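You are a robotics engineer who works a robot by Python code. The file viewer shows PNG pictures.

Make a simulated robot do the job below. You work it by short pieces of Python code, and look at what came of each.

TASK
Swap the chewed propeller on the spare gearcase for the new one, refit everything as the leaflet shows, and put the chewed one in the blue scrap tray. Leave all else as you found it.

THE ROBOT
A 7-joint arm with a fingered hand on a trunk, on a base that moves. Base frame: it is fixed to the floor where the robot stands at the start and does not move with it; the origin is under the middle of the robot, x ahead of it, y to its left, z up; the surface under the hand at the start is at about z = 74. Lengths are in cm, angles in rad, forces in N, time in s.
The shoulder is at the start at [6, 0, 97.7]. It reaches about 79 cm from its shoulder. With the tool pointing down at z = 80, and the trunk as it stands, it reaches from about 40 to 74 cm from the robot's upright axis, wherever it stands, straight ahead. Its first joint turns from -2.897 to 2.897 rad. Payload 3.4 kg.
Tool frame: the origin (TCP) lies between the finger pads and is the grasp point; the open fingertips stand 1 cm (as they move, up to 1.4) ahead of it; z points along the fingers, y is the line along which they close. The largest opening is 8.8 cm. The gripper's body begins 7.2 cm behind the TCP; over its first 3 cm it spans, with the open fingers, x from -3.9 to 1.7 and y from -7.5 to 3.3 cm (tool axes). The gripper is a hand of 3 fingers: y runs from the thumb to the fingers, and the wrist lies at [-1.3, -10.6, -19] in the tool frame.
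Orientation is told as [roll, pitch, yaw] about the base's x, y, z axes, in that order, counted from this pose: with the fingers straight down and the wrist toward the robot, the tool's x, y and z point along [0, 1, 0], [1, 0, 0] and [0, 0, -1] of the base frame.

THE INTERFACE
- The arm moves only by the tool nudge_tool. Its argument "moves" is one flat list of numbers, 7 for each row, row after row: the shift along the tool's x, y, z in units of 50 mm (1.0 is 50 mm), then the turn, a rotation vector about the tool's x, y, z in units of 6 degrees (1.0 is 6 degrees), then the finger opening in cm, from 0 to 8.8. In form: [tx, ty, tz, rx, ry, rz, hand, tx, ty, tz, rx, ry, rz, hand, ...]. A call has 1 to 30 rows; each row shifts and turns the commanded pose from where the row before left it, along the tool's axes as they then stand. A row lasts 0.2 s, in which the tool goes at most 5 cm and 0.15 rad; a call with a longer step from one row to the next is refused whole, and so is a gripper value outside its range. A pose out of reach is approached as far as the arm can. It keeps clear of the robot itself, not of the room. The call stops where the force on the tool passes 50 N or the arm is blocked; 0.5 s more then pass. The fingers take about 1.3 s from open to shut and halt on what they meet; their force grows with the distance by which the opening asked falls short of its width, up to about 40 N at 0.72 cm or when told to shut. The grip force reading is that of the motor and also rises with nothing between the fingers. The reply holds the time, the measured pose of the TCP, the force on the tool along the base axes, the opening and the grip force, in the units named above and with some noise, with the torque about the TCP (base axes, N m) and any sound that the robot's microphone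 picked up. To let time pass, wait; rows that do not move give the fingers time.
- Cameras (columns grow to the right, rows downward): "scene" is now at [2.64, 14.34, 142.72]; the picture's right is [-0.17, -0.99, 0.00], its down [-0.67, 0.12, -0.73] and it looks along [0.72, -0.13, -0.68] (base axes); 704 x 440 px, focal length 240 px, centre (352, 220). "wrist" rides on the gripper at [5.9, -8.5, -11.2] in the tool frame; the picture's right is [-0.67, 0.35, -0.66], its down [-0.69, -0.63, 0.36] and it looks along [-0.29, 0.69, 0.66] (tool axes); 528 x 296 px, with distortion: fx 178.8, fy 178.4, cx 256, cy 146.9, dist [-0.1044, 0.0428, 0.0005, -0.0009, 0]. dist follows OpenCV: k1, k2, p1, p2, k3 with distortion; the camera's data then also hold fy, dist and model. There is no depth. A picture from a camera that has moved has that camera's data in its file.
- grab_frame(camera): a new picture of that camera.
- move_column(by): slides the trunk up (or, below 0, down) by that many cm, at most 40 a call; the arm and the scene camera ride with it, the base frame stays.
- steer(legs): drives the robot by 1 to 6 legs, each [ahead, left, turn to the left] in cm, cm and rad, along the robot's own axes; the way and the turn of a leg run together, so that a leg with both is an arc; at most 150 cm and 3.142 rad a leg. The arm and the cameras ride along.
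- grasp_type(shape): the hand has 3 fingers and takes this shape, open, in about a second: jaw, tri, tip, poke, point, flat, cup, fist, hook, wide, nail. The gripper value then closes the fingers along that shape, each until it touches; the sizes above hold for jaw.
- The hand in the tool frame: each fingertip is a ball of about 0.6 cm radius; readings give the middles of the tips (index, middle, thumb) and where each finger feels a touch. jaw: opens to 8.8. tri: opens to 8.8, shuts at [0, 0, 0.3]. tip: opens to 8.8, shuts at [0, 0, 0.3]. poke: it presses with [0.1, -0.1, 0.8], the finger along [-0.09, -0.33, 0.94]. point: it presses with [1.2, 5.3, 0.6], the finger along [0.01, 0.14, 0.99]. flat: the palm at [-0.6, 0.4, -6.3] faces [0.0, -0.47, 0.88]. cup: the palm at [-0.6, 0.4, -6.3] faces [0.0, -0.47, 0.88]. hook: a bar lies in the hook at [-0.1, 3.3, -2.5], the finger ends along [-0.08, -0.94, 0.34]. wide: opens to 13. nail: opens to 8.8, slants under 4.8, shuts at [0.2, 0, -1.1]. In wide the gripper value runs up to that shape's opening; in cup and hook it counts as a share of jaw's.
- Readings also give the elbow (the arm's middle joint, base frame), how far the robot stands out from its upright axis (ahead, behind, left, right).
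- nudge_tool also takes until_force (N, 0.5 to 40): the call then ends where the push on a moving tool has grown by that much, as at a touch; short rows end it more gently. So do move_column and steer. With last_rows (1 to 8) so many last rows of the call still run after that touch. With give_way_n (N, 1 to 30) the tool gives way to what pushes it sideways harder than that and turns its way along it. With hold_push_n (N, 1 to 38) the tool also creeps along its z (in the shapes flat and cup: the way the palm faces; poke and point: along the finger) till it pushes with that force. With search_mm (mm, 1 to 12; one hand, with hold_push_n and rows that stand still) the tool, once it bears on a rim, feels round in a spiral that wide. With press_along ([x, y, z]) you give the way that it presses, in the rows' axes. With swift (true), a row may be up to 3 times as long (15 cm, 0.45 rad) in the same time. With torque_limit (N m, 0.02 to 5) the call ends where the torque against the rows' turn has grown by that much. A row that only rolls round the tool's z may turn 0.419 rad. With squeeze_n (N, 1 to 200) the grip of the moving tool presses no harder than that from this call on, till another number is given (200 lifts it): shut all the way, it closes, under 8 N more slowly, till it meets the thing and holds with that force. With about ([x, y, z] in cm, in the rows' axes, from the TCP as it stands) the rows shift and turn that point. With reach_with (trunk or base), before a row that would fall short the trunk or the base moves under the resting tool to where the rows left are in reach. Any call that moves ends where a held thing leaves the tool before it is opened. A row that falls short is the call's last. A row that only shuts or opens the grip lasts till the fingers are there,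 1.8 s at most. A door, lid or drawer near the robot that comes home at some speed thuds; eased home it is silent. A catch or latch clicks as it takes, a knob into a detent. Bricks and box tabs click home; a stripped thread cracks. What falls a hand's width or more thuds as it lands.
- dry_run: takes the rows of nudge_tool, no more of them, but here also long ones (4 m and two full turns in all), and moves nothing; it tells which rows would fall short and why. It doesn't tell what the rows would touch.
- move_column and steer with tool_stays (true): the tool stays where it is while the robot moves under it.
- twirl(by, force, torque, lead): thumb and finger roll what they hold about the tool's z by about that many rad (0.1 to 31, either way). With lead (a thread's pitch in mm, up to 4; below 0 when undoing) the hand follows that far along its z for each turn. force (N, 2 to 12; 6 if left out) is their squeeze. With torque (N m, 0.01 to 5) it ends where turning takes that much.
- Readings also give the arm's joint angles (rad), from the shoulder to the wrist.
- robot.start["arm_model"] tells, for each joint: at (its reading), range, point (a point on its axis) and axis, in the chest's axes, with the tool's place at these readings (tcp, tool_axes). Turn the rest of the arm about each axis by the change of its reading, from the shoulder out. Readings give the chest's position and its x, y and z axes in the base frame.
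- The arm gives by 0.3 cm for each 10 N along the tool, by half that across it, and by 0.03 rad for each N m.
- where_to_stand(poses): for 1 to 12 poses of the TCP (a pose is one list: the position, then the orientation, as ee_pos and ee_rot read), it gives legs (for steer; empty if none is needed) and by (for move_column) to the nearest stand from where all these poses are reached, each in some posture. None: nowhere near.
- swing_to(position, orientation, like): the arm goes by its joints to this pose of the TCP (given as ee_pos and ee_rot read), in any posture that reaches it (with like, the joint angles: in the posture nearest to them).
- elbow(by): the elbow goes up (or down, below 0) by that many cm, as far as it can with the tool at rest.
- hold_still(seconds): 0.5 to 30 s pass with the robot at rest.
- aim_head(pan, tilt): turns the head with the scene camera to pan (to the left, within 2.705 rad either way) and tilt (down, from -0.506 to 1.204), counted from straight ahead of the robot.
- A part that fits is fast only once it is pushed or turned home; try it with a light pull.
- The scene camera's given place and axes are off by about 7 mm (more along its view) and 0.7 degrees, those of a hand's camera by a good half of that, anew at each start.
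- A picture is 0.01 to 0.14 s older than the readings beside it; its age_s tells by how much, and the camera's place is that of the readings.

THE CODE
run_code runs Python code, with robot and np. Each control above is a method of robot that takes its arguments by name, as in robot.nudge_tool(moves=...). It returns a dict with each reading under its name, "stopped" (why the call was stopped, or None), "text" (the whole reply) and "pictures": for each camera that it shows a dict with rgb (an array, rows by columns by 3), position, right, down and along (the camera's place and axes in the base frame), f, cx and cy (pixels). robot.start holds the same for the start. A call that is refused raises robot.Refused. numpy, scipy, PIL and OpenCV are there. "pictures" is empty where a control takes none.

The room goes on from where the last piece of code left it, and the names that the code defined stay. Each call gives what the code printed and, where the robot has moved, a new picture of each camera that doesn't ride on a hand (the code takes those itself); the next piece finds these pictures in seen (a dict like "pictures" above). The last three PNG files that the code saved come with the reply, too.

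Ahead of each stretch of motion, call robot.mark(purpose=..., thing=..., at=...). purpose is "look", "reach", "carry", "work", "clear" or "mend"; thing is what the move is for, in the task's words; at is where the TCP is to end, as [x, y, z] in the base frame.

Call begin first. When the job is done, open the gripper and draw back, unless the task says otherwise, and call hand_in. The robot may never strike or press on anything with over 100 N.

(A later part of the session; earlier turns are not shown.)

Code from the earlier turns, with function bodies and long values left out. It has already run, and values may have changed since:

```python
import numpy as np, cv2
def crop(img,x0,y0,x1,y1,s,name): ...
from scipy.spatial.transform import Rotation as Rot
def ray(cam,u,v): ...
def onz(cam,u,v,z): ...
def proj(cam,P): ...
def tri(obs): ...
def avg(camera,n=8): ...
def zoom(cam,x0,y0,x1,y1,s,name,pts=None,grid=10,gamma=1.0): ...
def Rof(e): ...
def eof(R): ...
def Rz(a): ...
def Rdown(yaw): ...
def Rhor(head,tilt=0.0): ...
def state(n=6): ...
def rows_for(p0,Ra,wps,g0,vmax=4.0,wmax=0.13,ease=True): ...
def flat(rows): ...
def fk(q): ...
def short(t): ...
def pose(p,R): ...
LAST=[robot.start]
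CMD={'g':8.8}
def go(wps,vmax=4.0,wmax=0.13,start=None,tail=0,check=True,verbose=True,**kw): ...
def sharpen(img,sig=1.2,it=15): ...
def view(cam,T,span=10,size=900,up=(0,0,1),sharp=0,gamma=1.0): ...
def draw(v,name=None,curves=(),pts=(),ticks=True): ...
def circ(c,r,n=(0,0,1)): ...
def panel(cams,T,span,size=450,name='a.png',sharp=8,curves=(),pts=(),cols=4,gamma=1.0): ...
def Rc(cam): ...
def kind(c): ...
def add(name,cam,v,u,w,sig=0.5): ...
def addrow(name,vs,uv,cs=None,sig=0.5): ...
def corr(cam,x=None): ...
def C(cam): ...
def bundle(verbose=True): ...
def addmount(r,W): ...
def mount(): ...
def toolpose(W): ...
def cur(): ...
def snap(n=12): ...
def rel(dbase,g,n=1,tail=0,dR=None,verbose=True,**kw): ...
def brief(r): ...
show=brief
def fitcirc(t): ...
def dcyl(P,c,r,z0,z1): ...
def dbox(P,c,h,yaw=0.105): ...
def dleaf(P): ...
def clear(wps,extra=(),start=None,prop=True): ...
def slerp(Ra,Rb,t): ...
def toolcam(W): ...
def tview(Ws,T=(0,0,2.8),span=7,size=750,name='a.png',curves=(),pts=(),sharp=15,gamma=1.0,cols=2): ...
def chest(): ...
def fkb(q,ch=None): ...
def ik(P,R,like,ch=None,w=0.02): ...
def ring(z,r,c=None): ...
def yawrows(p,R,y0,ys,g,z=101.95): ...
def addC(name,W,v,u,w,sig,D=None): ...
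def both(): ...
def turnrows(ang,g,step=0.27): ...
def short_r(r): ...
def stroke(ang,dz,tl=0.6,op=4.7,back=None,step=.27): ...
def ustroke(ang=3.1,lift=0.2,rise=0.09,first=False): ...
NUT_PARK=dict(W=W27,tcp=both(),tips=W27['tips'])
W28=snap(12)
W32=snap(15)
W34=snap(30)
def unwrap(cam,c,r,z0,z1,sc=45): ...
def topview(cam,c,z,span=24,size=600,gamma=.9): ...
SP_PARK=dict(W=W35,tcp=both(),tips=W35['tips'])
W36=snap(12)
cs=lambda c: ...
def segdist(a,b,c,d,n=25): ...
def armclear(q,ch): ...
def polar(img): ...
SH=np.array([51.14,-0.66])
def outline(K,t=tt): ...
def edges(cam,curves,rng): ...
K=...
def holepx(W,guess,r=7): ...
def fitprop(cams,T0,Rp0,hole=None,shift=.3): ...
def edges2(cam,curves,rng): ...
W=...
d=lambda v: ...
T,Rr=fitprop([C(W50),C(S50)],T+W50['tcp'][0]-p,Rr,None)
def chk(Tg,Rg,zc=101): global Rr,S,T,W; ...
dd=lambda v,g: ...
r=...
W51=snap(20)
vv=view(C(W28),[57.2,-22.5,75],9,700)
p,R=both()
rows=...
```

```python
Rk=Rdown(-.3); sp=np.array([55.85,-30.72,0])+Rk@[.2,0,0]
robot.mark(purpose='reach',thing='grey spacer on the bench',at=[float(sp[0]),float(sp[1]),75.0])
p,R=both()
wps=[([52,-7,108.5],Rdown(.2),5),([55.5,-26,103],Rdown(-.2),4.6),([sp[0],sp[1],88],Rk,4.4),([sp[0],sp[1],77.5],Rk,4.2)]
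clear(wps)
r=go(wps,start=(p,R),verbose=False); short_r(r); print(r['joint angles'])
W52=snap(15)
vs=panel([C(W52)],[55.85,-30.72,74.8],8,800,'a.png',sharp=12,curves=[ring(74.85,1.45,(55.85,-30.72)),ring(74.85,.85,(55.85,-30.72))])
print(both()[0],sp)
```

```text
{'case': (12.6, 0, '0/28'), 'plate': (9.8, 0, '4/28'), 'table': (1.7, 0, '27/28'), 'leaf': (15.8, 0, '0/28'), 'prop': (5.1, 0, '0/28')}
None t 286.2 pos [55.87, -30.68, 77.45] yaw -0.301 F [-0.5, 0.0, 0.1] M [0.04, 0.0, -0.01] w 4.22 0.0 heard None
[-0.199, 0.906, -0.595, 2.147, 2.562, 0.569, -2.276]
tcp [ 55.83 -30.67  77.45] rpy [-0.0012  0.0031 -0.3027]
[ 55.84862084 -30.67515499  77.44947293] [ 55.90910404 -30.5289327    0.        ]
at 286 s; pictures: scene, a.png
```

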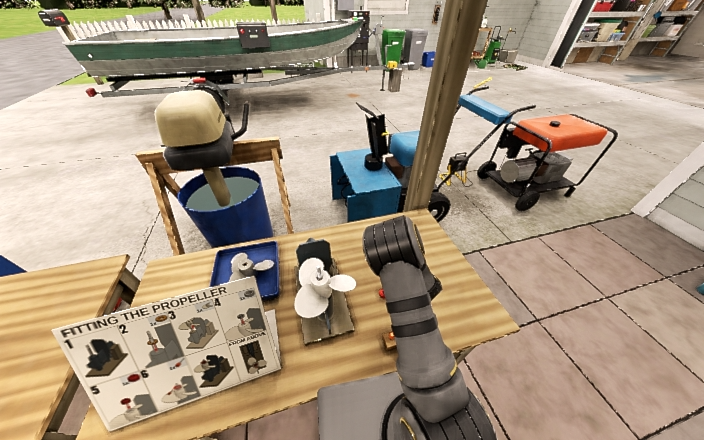

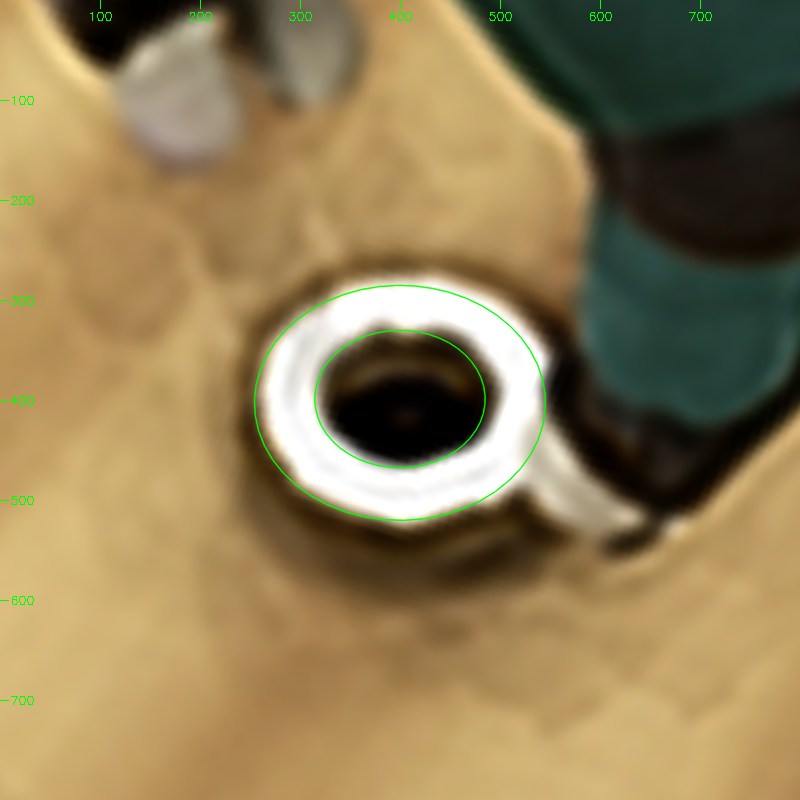

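```python
c_=onz(vs[0],408,394,74.85); p,R=cur(); tgt=c_+R@[.17,-.03,0]; print(c_,tgt)
dv=tgt-p
rows=[dd([dv[0]/2,dv[1]/2,-.9],4.0),dd([dv[0]/2,dv[1]/2,-.9],3.8)]+[dd([0,0,-.15],3.7)]*8
print(short(robot.dry_run(moves=flat(rows))['text']))
r=robot.nudge_tool(moves=flat(rows),until_force=2.0); LAST[0]=r; show(r)
r=robot.nudge_tool(moves=flat([[0]*7]*4),squeeze_n=9); LAST[0]=r; CMD['g']=0; show(r); print(fitcirc(r['fingertips']))
robot.mark(purpose='carry',thing='grey spacer onto the shaft',at=[51.14,-0.5,100.8])
r=robot.nudge_tool(moves=flat([dd([0,0,.3],0),dd([0,0,.7],0),dd([0,0,1.0],0)])); LAST[0]=r; show(r)
W53=snap(15)
tview([W34,W53],T=(0,0,.5),span=7,size=800,gamma=.8)
```

```text
[ 55.79995026 -30.79545885  74.85      ] [ 55.82198467 -30.62424415  74.84989243]
every row is in reach
stopped: stopped in row 9: the force on the tool changed by as much as was asked; the commanded pose now lies on the row's line, as far along as the tool got
clock: 288.9
ee_pos: [55.92, -30.71, 75.02]
ee_rot: [0.0, 0.004, -0.301]
force: [-0.1, 0.3, 0.8]
moment: [0.0, -0.03, 0.01]
grip_width: 3.78
grasp_force: 0.0
fingertips: [[0.49, 2.44, 0.3], [-0.91, 2.5, 0.35], [-0.06, -2.51, 0.31]]
touch: [[0.78, 2.59, 1.0], -, -]
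joint angles: [-0.187, 1.002, -0.567, 2.101, 2.635, 0.607, -2.304]
stops so far: 1
stopped in row 9: the force on the tool changed by as much as was asked; the commanded pose now lies on the row's line, as far along as the tool got
stopped: None
clock: 290.4
ee_pos: [55.96, -30.75, 75.02]
ee_rot: [0.0, 0.005, -0.301]
force: [0.1, 0.7, 1.0]
mean force: [0.09, 0.17, 1.06]
moment: [0.01, -0.02, 0.04]
grip_width: 2.4
grasp_force: 8.9
fingertips: [[0.56, 1.68, 0.29], [-0.93, 1.84, 0.24], [-0.07, -1.79, 0.18]]
touch: [[0.42, 1.41, 0.44], [-0.93, 1.37, 0.29], [-0.04, -1.36, 0.26]]
joint angles: [-0.185, 1.002, -0.567, 2.1, 2.632, 0.606, -2.302]
stops so far: 1
(array([-0.36794929,  0.05628474]), np.float64(1.8701714159877187))
stopped: None
clock: 291.4
ee_pos: [55.91, -30.6, 76.83]
ee_rot: [0.0, 0.004, -0.301]
force: [-0.7, -1.5, -0.3]
moment: [-0.03, 0.0, 0.0]
grip_width: 2.34
grasp_force: 8.8
fingertips: [[0.56, 1.68, 0.29], [-0.93, 1.84, 0.24], [-0.07, -1.79, 0.18]]
touch: [[0.36, 1.31, 0.34], [-0.88, 1.38, 0.31], [-0.11, -1.37, 0.22]]
joint angles: [-0.199, 0.925, -0.588, 2.142, 2.587, 0.578, -2.286]
stops so far: 1
tcp [ 55.88 -30.56  76.96] rpy [-0.0028  0.0004 -0.3023]
at 291 s; pictures: scene, a.png
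```

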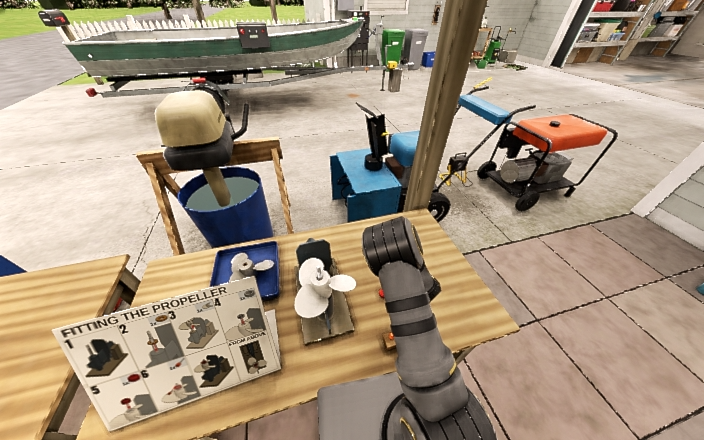

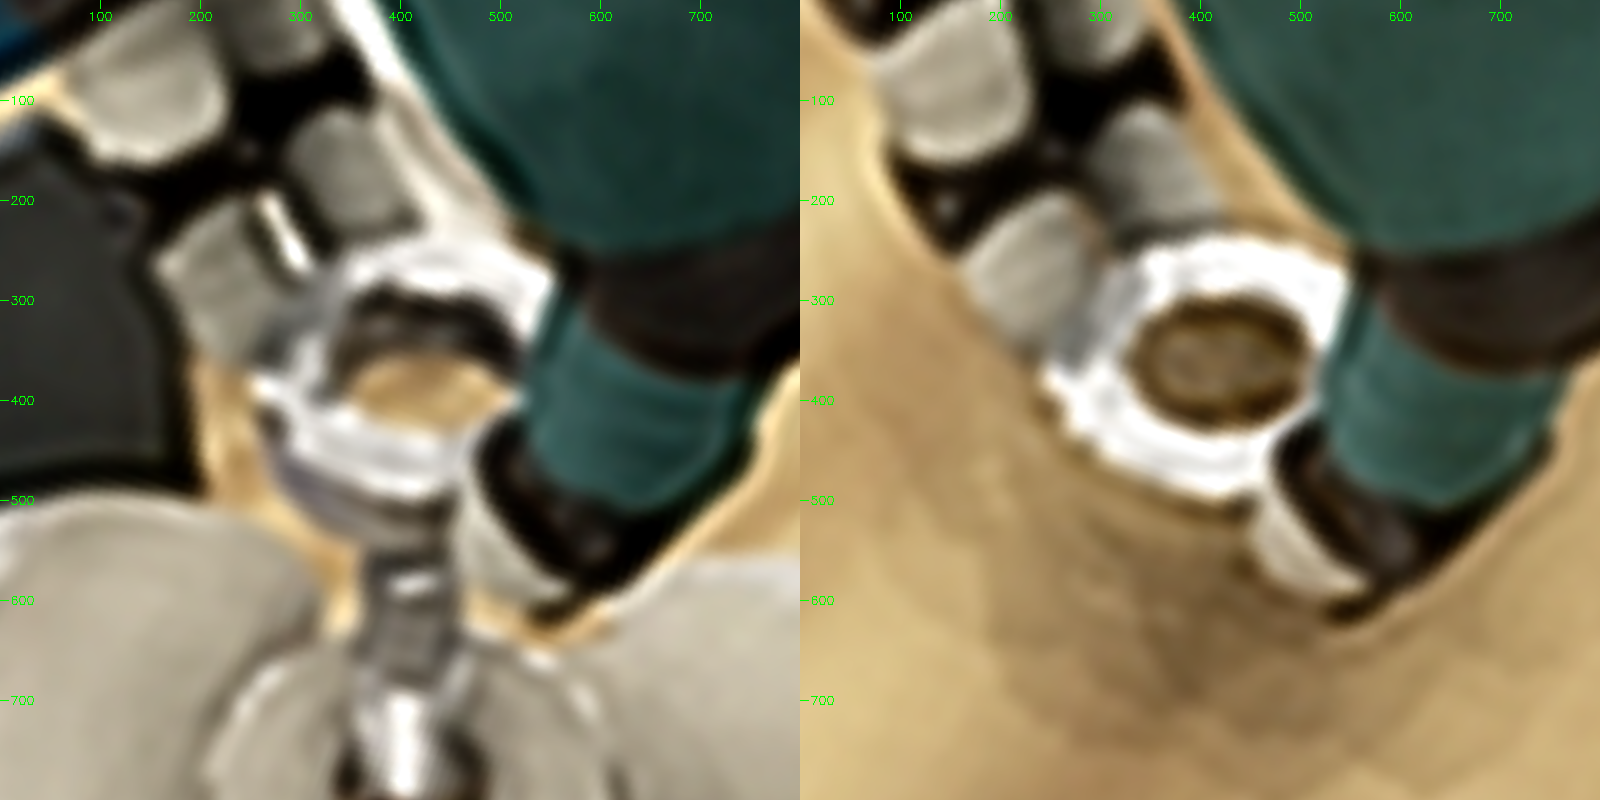

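```python
vt=view(toolcam(W53),(0,0,.5),7,800,up=(0,0,-1)); so=onz(vt,421,363,0.15); print(so)
Rk=Rdown(.15); so[2]=0; tg=np.array([*SH,0])-Rk@so
p,R=both()
wps=[([55.8,-29,98],Rdown(-.25),0),([54.5,-17,107.5],Rdown(-.05),0),([tg[0]+.3,tg[1]-2,108.3],Rk,0),([tg[0],tg[1],107.5],Rk,0),([tg[0],tg[1],106.2],Rk,0)]
clear(wps)
r=go(wps,start=(p,R),vmax=3.5,verbose=False); short_r(r); print(r['joint angles'])
W54=snap(20)
p,R=W54['tcp']; print(tg,both()[0])
sh_t=lambda z,p,R: R.T@(np.array([*SH,z])-p)
tview([W54],T=(0,0,2),span=9,size=900,gamma=.9,curves=[circ(so+[0,0,.15],.85),(circ(sh_t(104.5,p,R),.4),(255,0,0)),(circ(sh_t(99.7,p,R),.9),(255,0,0)),np.array([so+[0,0,z] for z in (0,7)])])
```

```text
[-0.2176085  -0.01774609  0.15      ]
{'case': (11.4, 0, '28/29'), 'plate': (8.5, 1, '28/29'), 'table': (2.4, 0, '0/29'), 'leaf': (14.6, 0, '28/29'), 'prop': (3.9, 0, '28/29')}
None t 295.4 pos [50.93, -0.54, 106.5] yaw 0.149 F [-0.3, -0.3, -0.2] M [0.0, 0.03, 0.0] w 2.32 9.1 heard None
[-0.497, -0.223, 0.009, 2.239, -0.41, 0.548, 0.646]
tcp [ 51.02  -0.4  106.5 ] rpy [ 0.0011 -0.0019  0.1492]
[51.12502782 -0.44218306  0.        ] [ 50.97265558  -0.47027338 106.49830247]
at 295 s; pictures: scene, a.png
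```

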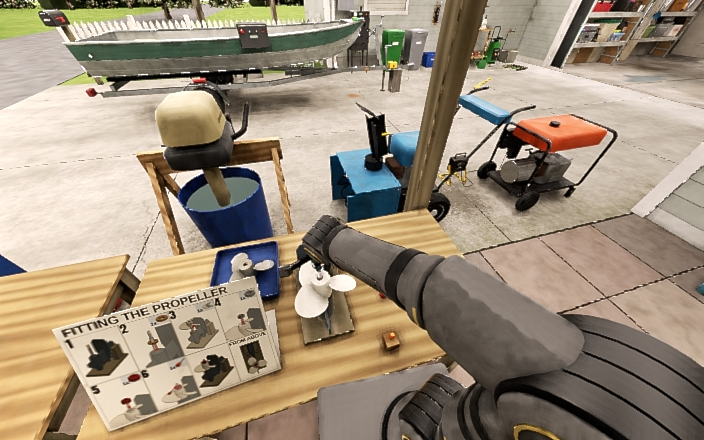

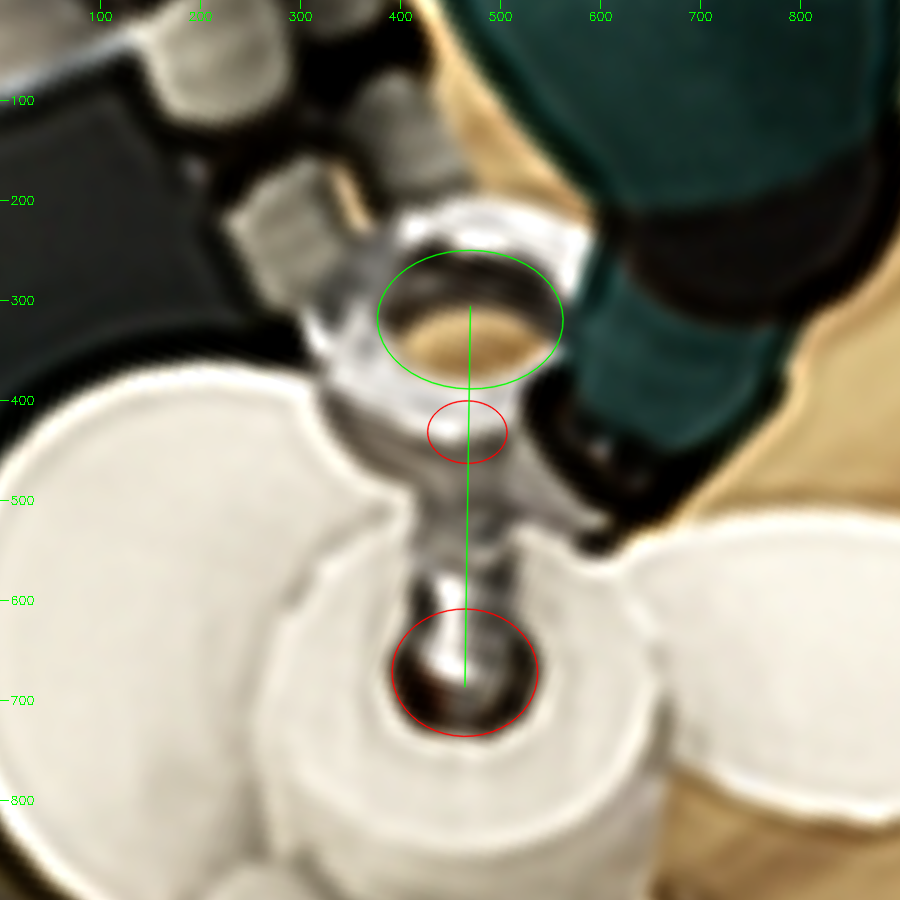

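```python
p,R=cur()
rows=[dd([.1,-.03,-.4],0)]+[dd([0,0,-.45],0)]*10+[dd([0,0,-.15],0)]*9
r=robot.nudge_tool(moves=flat(rows),until_force=2.2); LAST[0]=r; show(r)
W55=snap(15)
panel([C(W32),C(W55)],[*SH,101.0],8,850,'a.png',sharp=15,curves=[ring(100.6,1.45)],gamma=.9)
```

```text
stopped: stopped in row 17: the force on the tool changed by as much as was asked; the commanded pose now lies on the row's line, as far along as the tool got
clock: 299.4
ee_pos: [51.08, -0.48, 100.89]
ee_rot: [0.005, -0.002, 0.151]
force: [0.1, 0.7, 0.8]
moment: [0.01, 0.01, 0.01]
grip_width: 2.17
grasp_force: 9.4
fingertips: [[0.52, 1.59, 0.3], [-1.03, 1.74, 0.39], [0.02, -2.0, 0.36]]
touch: [[0.32, 1.19, 0.32], [-0.92, 1.29, 0.31], [0.01, -1.57, 0.43]]
joint angles: [-0.428, -0.113, 0.07, 2.334, -0.59, 0.361, 0.848]
stops so far: 1
stopped in row 17: the force on the tool changed by as much as was asked; the commanded pose now lies on the row's line, as far along as the tool got
tcp [ 51.27  -0.4  100.92] rpy [ 0.0026 -0.0019  0.1495]
at 299 s; pictures: scene, a.png
```

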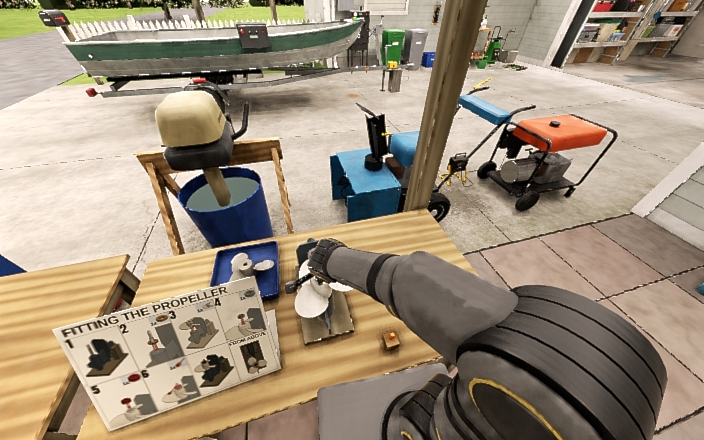

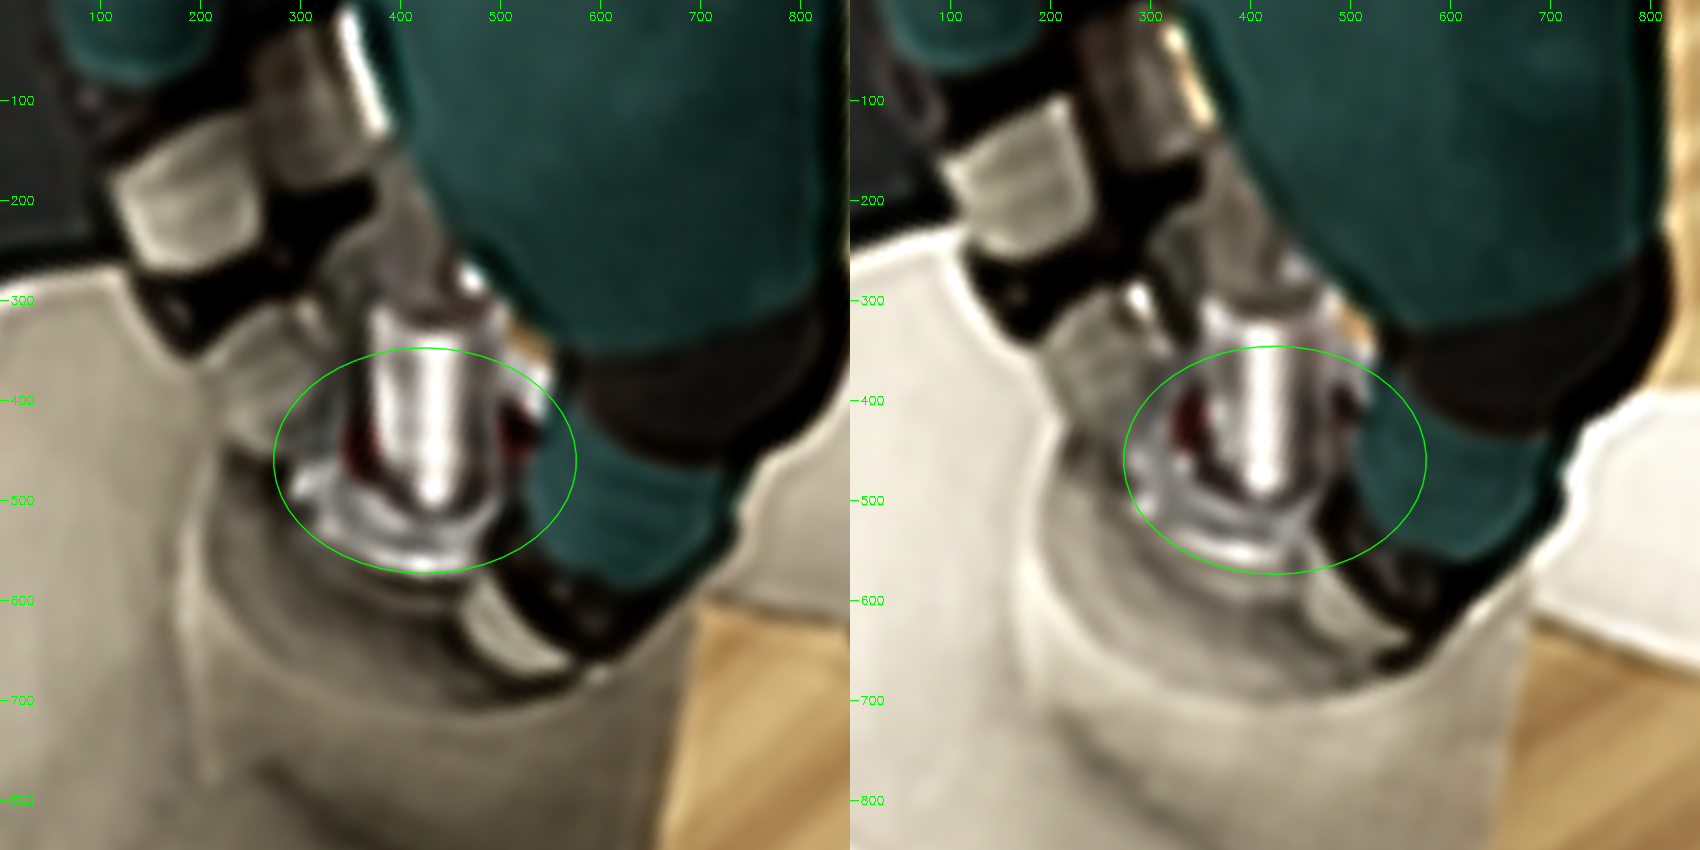

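```python
robot.mark(purpose='clear',thing='grey spacer on the hub',at=[51.15,-0.45,107])
p,R=cur()
r=robot.nudge_tool(moves=flat([dd([0,0,0.05],3.9),dd([0,0,.2],4.4),dd([0,0,1.2],4.6),dd([0,0,2.5],4.8),dd([0,0,2],5)])); LAST[0]=r; CMD['g']=5; short_r(r)
W56=snap(12)
Rk=Rdown(-.25); sp=np.array([57.15,-22.35,0])+Rk@[.08,0,0]
robot.mark(purpose='reach',thing='red nut on the bench',at=[float(sp[0]),float(sp[1]),75.1])
p,R=both()
wps=[([52.3,-6,108.3],Rdown(.05),5),([56.7,-21.5,103],Rdown(-.2),5),([sp[0],sp[1],88],Rk,4.8),([sp[0],sp[1],78.2],Rk,4.8)]
clear(wps)
r=go(wps,start=(p,R),verbose=False); short_r(r); print(r['joint angles'])
W57=snap(15)
vs=panel([C(W57)],[57.15,-22.35,75],8,800,'a.png',sharp=12,curves=[ring(74.0,1.7,(57.15,-22.35)),ring(75.1,1.7,(57.15,-22.35)),ring(75.7,.68,(57.15,-22.35))])
panel([C(W56)],[*SH,101],9,800,'b.png',sharp=12,curves=[ring(100.6,1.45),ring(104.5,.4)])
print(both()[0],sp)
```

```text
None t 302.6 pos [51.28, -0.42, 106.8] yaw 0.151 F [0.0, -0.3, 0.1] M [-0.01, 0.0, 0.02] w 4.95 0.1 heard None
tcp [ 51.2   -0.46 106.86] rpy [ 0.0038 -0.0012  0.1499]
{'case': (8.0, 7, '24/25'), 'plate': (8.8, 0, '4/25'), 'table': (2.4, 0, '24/25'), 'leaf': (16.1, 0, '0/25'), 'prop': (1.7, 7, '19/25')}
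None t 306.1 pos [57.51, -22.25, 78.33] yaw -0.247 F [-0.1, 0.5, 0.4] M [0.02, -0.02, 0.01] w 4.84 0.1 heard None
[-0.093, 0.742, -0.232, 2.194, -0.052, -0.415, 0.274]
tcp [ 57.27 -22.29  78.45] rpy [-0.0033 -0.0008 -0.2488]
[ 57.38819038 -22.27160938  78.39028247] [ 57.16979232 -22.27248701   0.        ]
at 306 s; pictures: scene, a.png, b.png
```

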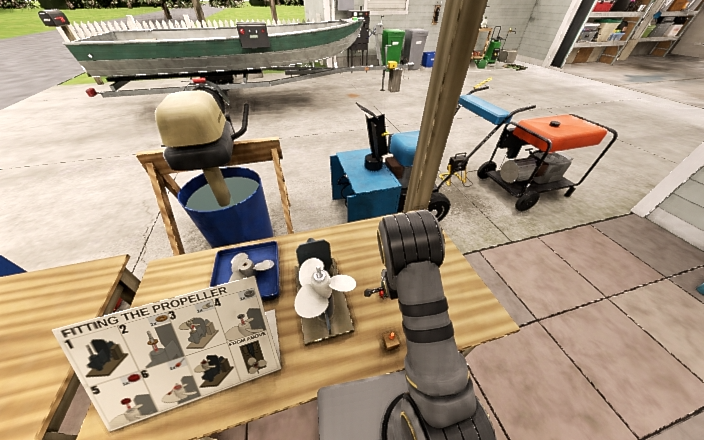

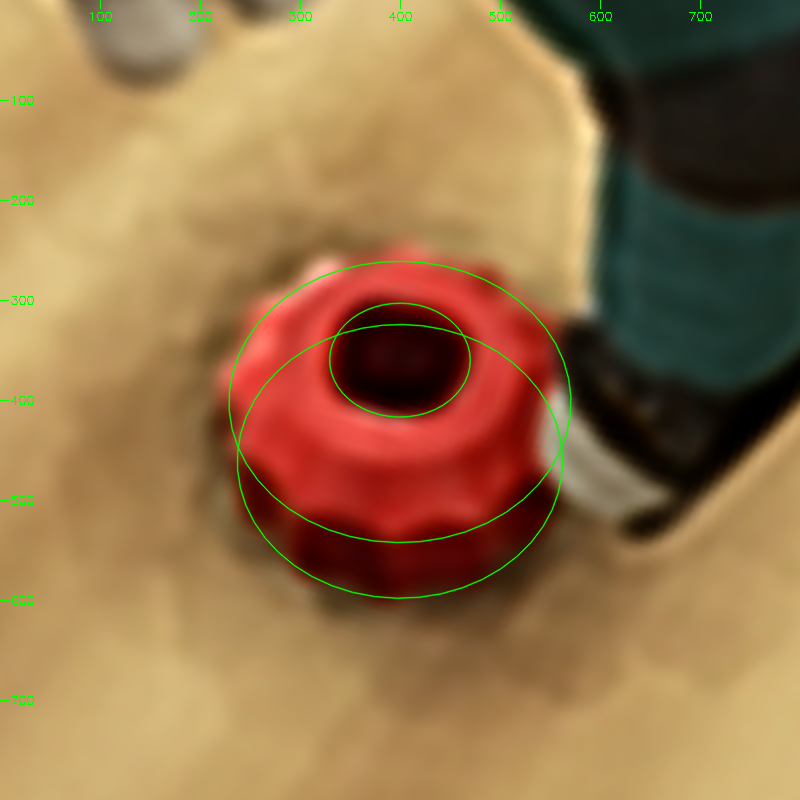

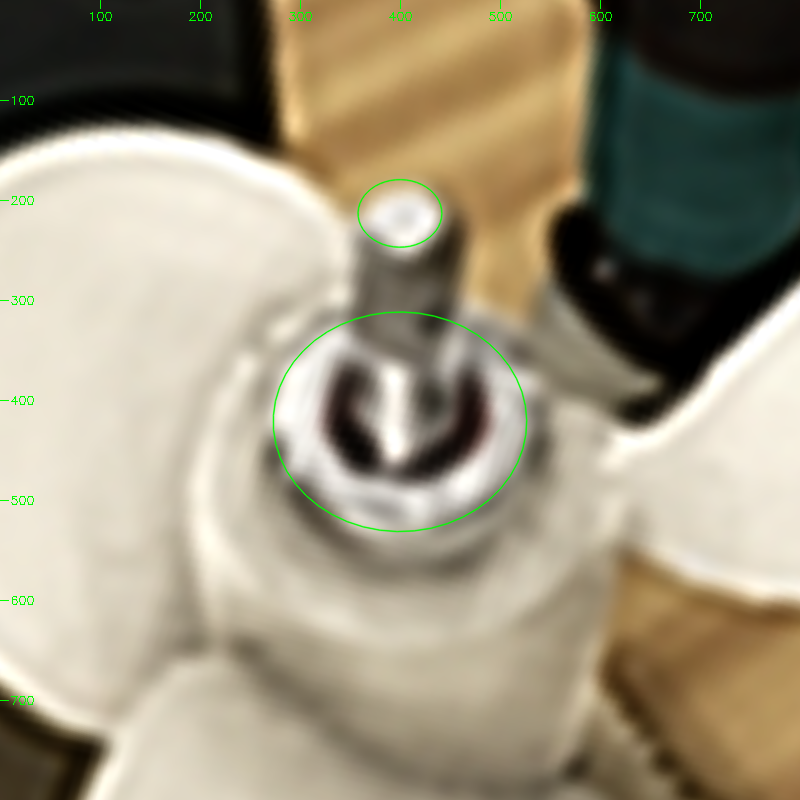

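```python
p,R=cur()
rows=[dd([-.05,0.01,-1.2],4.7),dd([-.05,0.01,-1.2],4.6),dd([0,0,-.45],4.5)]+[dd([0,0,-.15],4.4)]*5
r=robot.nudge_tool(moves=flat(rows),until_force=2.0); LAST[0]=r; short_r(r)
r=robot.nudge_tool(moves=flat([dd([0,0,.05],0)]+[[0]*7]*3),squeeze_n=14); LAST[0]=r; CMD['g']=0; show(r); print(fitcirc(r['fingertips']))
W58=snap(15)
vt=view(toolcam(W58),(0,0,.5),7,800,up=(0,0,-1)); draw(vt,'b.png',[circ([0,0,-.62],.68),circ([0,0,1.05],1.7)])
```

```text
stopped in row 8: the force on the tool changed by as much as was asked; the commanded pose now lies on the row's line, as far along as the tool got t 308.9 pos [57.19, -22.26, 74.93] yaw -0.247 F [-0.1, 0.0, 1.4] M [-0.05, -0.02, -0.02] w 4.39 0.1 heard None
stopped: None
clock: 310.4
ee_pos: [57.23, -22.33, 74.99]
ee_rot: [-0.005, 0.0, -0.25]
force: [-0.2, 0.2, 2.5]
mean force: [0.17, 0.04, 1.74]
moment: [0.02, -0.03, -0.04]
grip_width: 2.68
grasp_force: 13.5
fingertips: [[0.65, 1.76, 0.29], [-1.05, 1.64, 0.29], [0.03, -1.98, 0.2]]
touch: [[0.58, 1.59, 0.43], [-0.68, 1.35, 0.33], [-0.04, -1.66, 0.14]]
joint angles: [-0.082, 0.869, -0.216, 2.14, -0.037, -0.489, 0.279]
stops so far: 1
(array([-0.0771163 , -0.04085238]), np.float64(1.9421038601749))
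tcp [ 57.14 -22.24  74.93] rpy [-0.0039  0.0005 -0.2476]
at 310 s; pictures: scene, b.png
```

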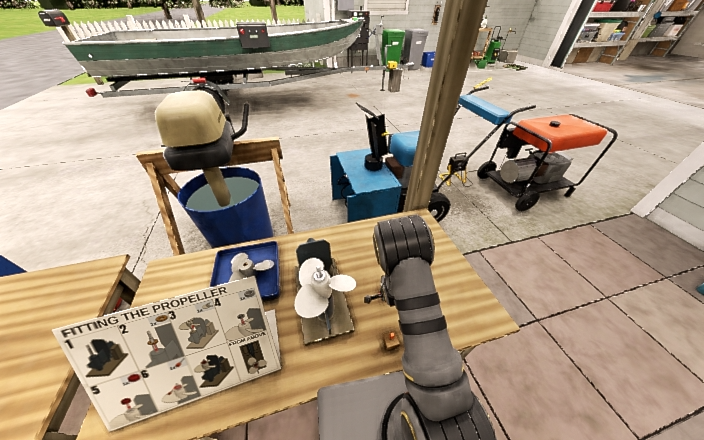

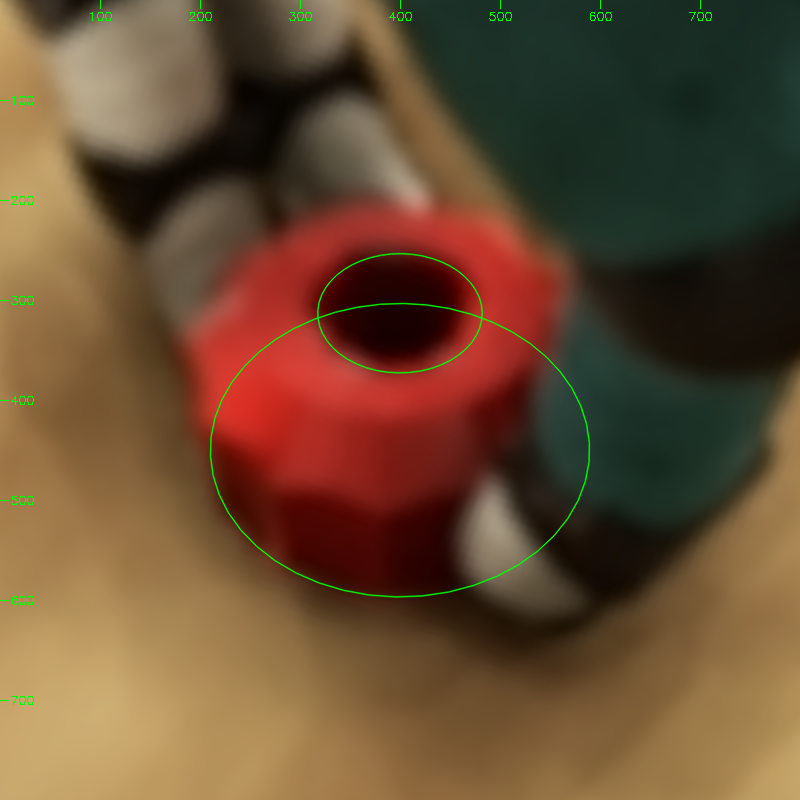

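```python
robot.mark(purpose='carry',thing='red nut onto the shaft',at=[51.14,-0.66,102.6])
Y0=1.85
p,R=both()
wps=[([57,-22.5,84],Rdown(-.2),0),([56.5,-22,101],Rdown(.1),0),([54,-14,108],Rdown(.7),0),([51.3,-1.8,108.3],Rdown(1.6),0),([*SH,107.6],Rdown(Y0),0),([*SH,106.3],Rdown(Y0),0)]
clear(wps,extra=[([0,0,.2],1.9)])
rows=rows_for(p,R,wps,0,4,.14); print(len(rows))
print(short(robot.dry_run(moves=flat(rows_for(p,R,wps+[([*SH,102],Rdown(Y0),0)],0,12,.3)+turnrows(-3.1,0,.39)))['text']))
r=go(wps,start=(p,R),wmax=.14,verbose=False); short_r(r); print(r['joint angles'])
W59=snap(20)
p,R=W59['tcp']; print(both()[0])
tview([W58,W59],T=(0,0,2),span=9,size=850,gamma=.9,curves=[circ([0,0,-.7],.68),(circ(sh_t(104.5,p,R),.4),(255,0,0)),(circ(sh_t(100.6,p,R),.85),(255,0,0)),np.array([[0,0,z] for z in (0,7)])])
```

```text
{'case': (8.0, 7, '0/40'), 'plate': (8.9, 10, '39/40'), 'table': (0.1, 10, '0/40'), 'leaf': (13.8, 1, '39/40'), 'prop': (2.1, 7, '2/40')}
21
every row is in reach
None t 315.6 pos [51.01, -0.88, 106.25] yaw 1.854 F [0.4, -0.1, -0.1] M [0.0, -0.01, 0.0] w 2.48 14.1 heard None
[0.939, 1.03, 1.691, 1.768, -0.456, 1.236, -1.089]
tcp [ 51.17  -0.67 106.15] rpy [-0.0011  0.0005  1.8529]
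[ 51.08990204  -0.77453913 106.19944845]
at 316 s; pictures: scene, a.png
```

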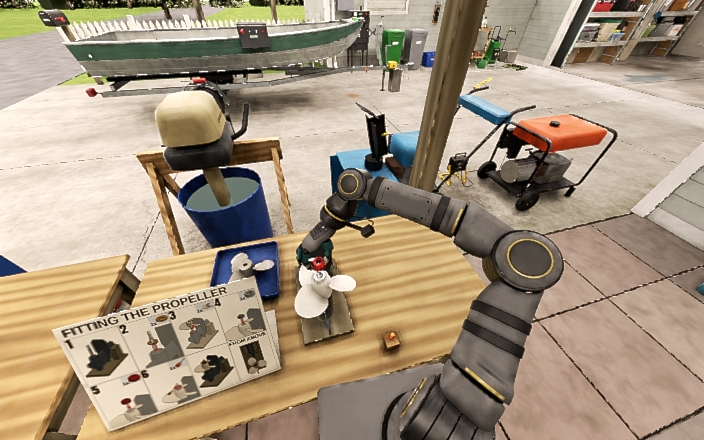

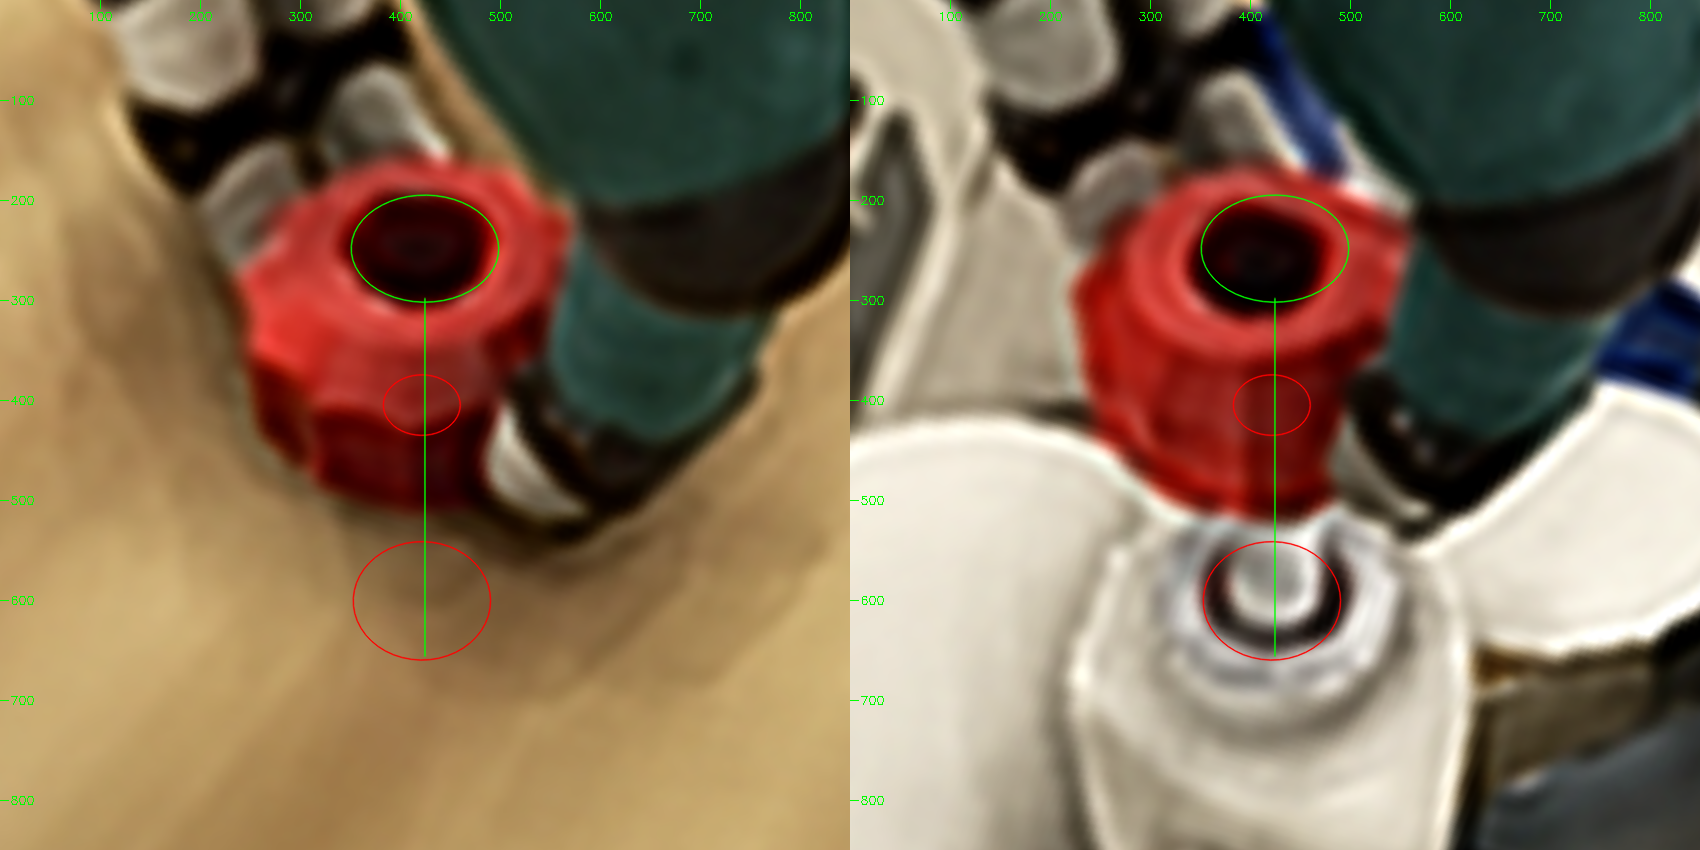

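```python
S59=avg('scene',16)
def redcen(cam,P,rad):
    u,v=proj(cam,P)[0]; im=cam['rgb'].astype(float); y,x=np.mgrid[int(v)-rad:int(v)+rad+1,int(u)-rad:int(u)+rad+1]
    w=np.clip((im[y,x,0]-np.maximum(im[y,x,1],im[y,x,2]))/(im[y,x,0]+20)-.25,0,.3); return (w*x).sum()/w.sum(),(w*y).sum()/w.sum()
vs=panel([C(W59),C(S59)],[*SH,103.5],10,850,'a.png',sharp=15,curves=[np.array([[*SH,z] for z in (99,108)]),ring(100.65,1.45),ring(106.9,.68)],gamma=1.0)
```

```text
at 316 s; pictures: a.png
```

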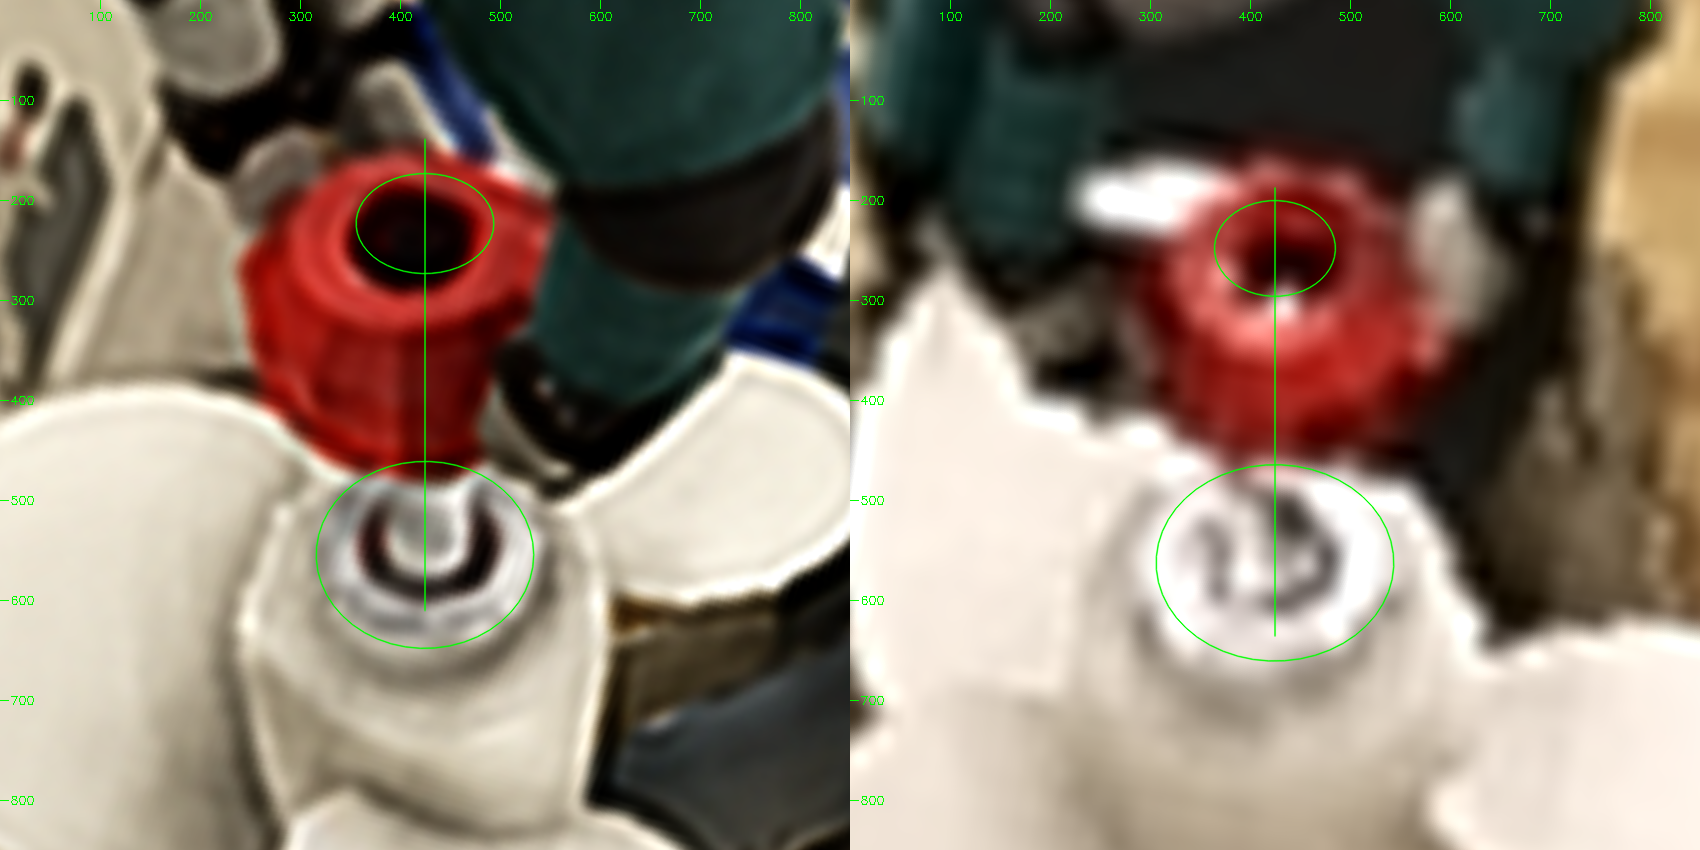

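```python
p,R=cur()
rows=[dd([.14,.11,-.1],0),dd([.13,.11,-.15],0)]+[dd([0,0,-.25],0)]*16
r=robot.nudge_tool(moves=flat(rows),until_force=3); LAST[0]=r; show(r)
W60=snap(20); S60=avg('scene',10)
vs=panel([C(W60),C(S60)],[*SH,102.5],9,850,'a.png',sharp=15,curves=[np.array([[*SH,z] for z in (99,108)]),ring(100.65,1.45),ring(104.5,.4)],gamma=1.0)
```

```text
stopped: stopped in row 18: the force on the tool changed by as much as was asked; the commanded pose now lies on the row's line, as far along as the tool got
clock: 319.7
ee_pos: [51.18, -0.68, 102.56]
ee_rot: [0.002, -0.001, 1.851]
force: [-2.4, -2.1, -1.2]
moment: [-0.01, 0.05, -0.01]
grip_width: 2.42
grasp_force: 14.4
fingertips: [[0.48, 1.84, 0.32], [-0.87, 1.53, 0.31], [0.09, -2.01, 0.25]]
touch: [[0.49, 1.45, 0.26], [-0.7, 1.28, 0.28], [0.12, -1.59, 0.26]]
joint angles: [0.923, 1.065, 1.614, 1.815, -0.494, 1.155, -1.115]
stops so far: 1
stopped in row 18: the force on the tool changed by as much as was asked; the commanded pose now lies on the row's line, as far along as the tool got
tcp [ 51.35  -0.5  102.63] rpy [-0.0012 -0.0003  1.8525]
at 320 s; pictures: scene, a.png
```

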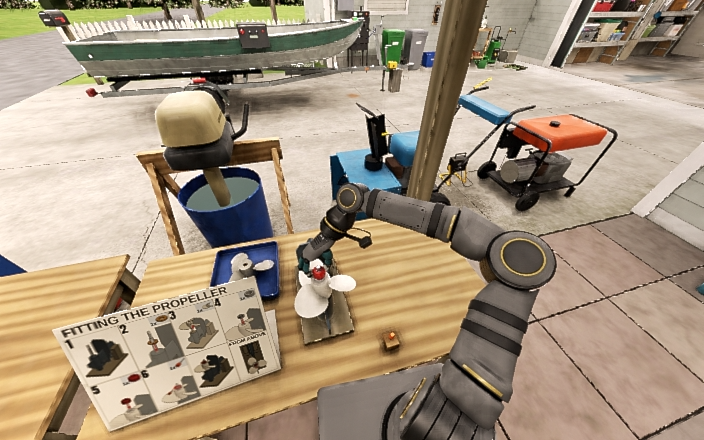

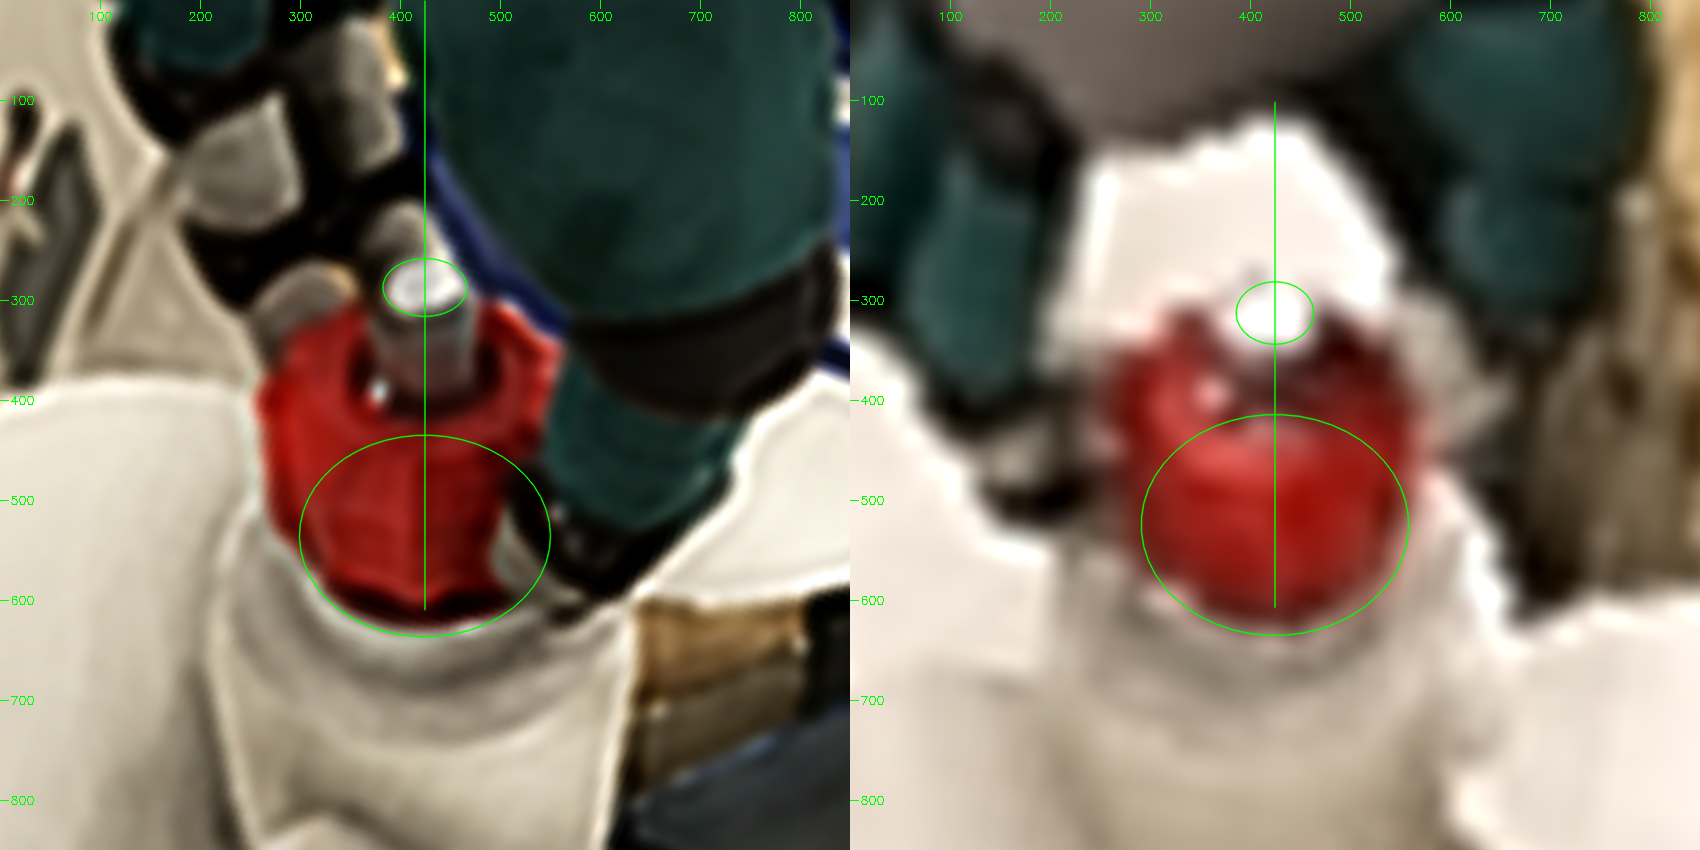

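```python
robot.mark(purpose='work',thing='screw the red nut down',at=[51.14,-0.66,101.7])
p,R=cur()
rows=[dd([-.08,-.06,0],0)]+turnrows(-3.1,0,.24)+[[0]*7]*2
print(short(robot.dry_run(moves=flat(rows))['text']))
r=robot.nudge_tool(moves=flat(rows),hold_push_n=4,torque_limit=.35); LAST[0]=r; show(r)
NT=[3.1]
W61=snap(20)
vs=panel([C(W60),C(W61)],[*SH,102.5],9,850,'a.png',sharp=15,curves=[ring(100.65,1.45),ring(104.5,.4),ring(101.5,1.7)],gamma=.9)
```

```text
every row is in reach
stopped: None
clock: 323.3
ee_pos: [51.17, -0.81, 102.35]
ee_rot: [0.005, -0.005, -1.253]
force: [-6.6, -4.9, 4.4]
mean force: [-6.07, -5.21, 4.26]
moment: [-0.04, -0.02, 0.06]
grip_width: 2.43
grasp_force: 14.1
fingertips: [[0.48, 1.84, 0.32], [-1.05, 1.7, 0.26], [-0.13, -2.0, 0.17]]
touch: [[0.38, 1.48, 0.31], [-0.77, 1.43, 0.21], [-0.04, -1.58, 0.16]]
joint angles: [1.861, -0.337, 2.482, 1.815, -0.429, 1.293, 2.049]
stops so far: 1
tcp [ 51.01  -0.68 102.42] rpy [ 0.0056 -0.0042 -1.2503]
at 323 s; pictures: scene, a.png
```

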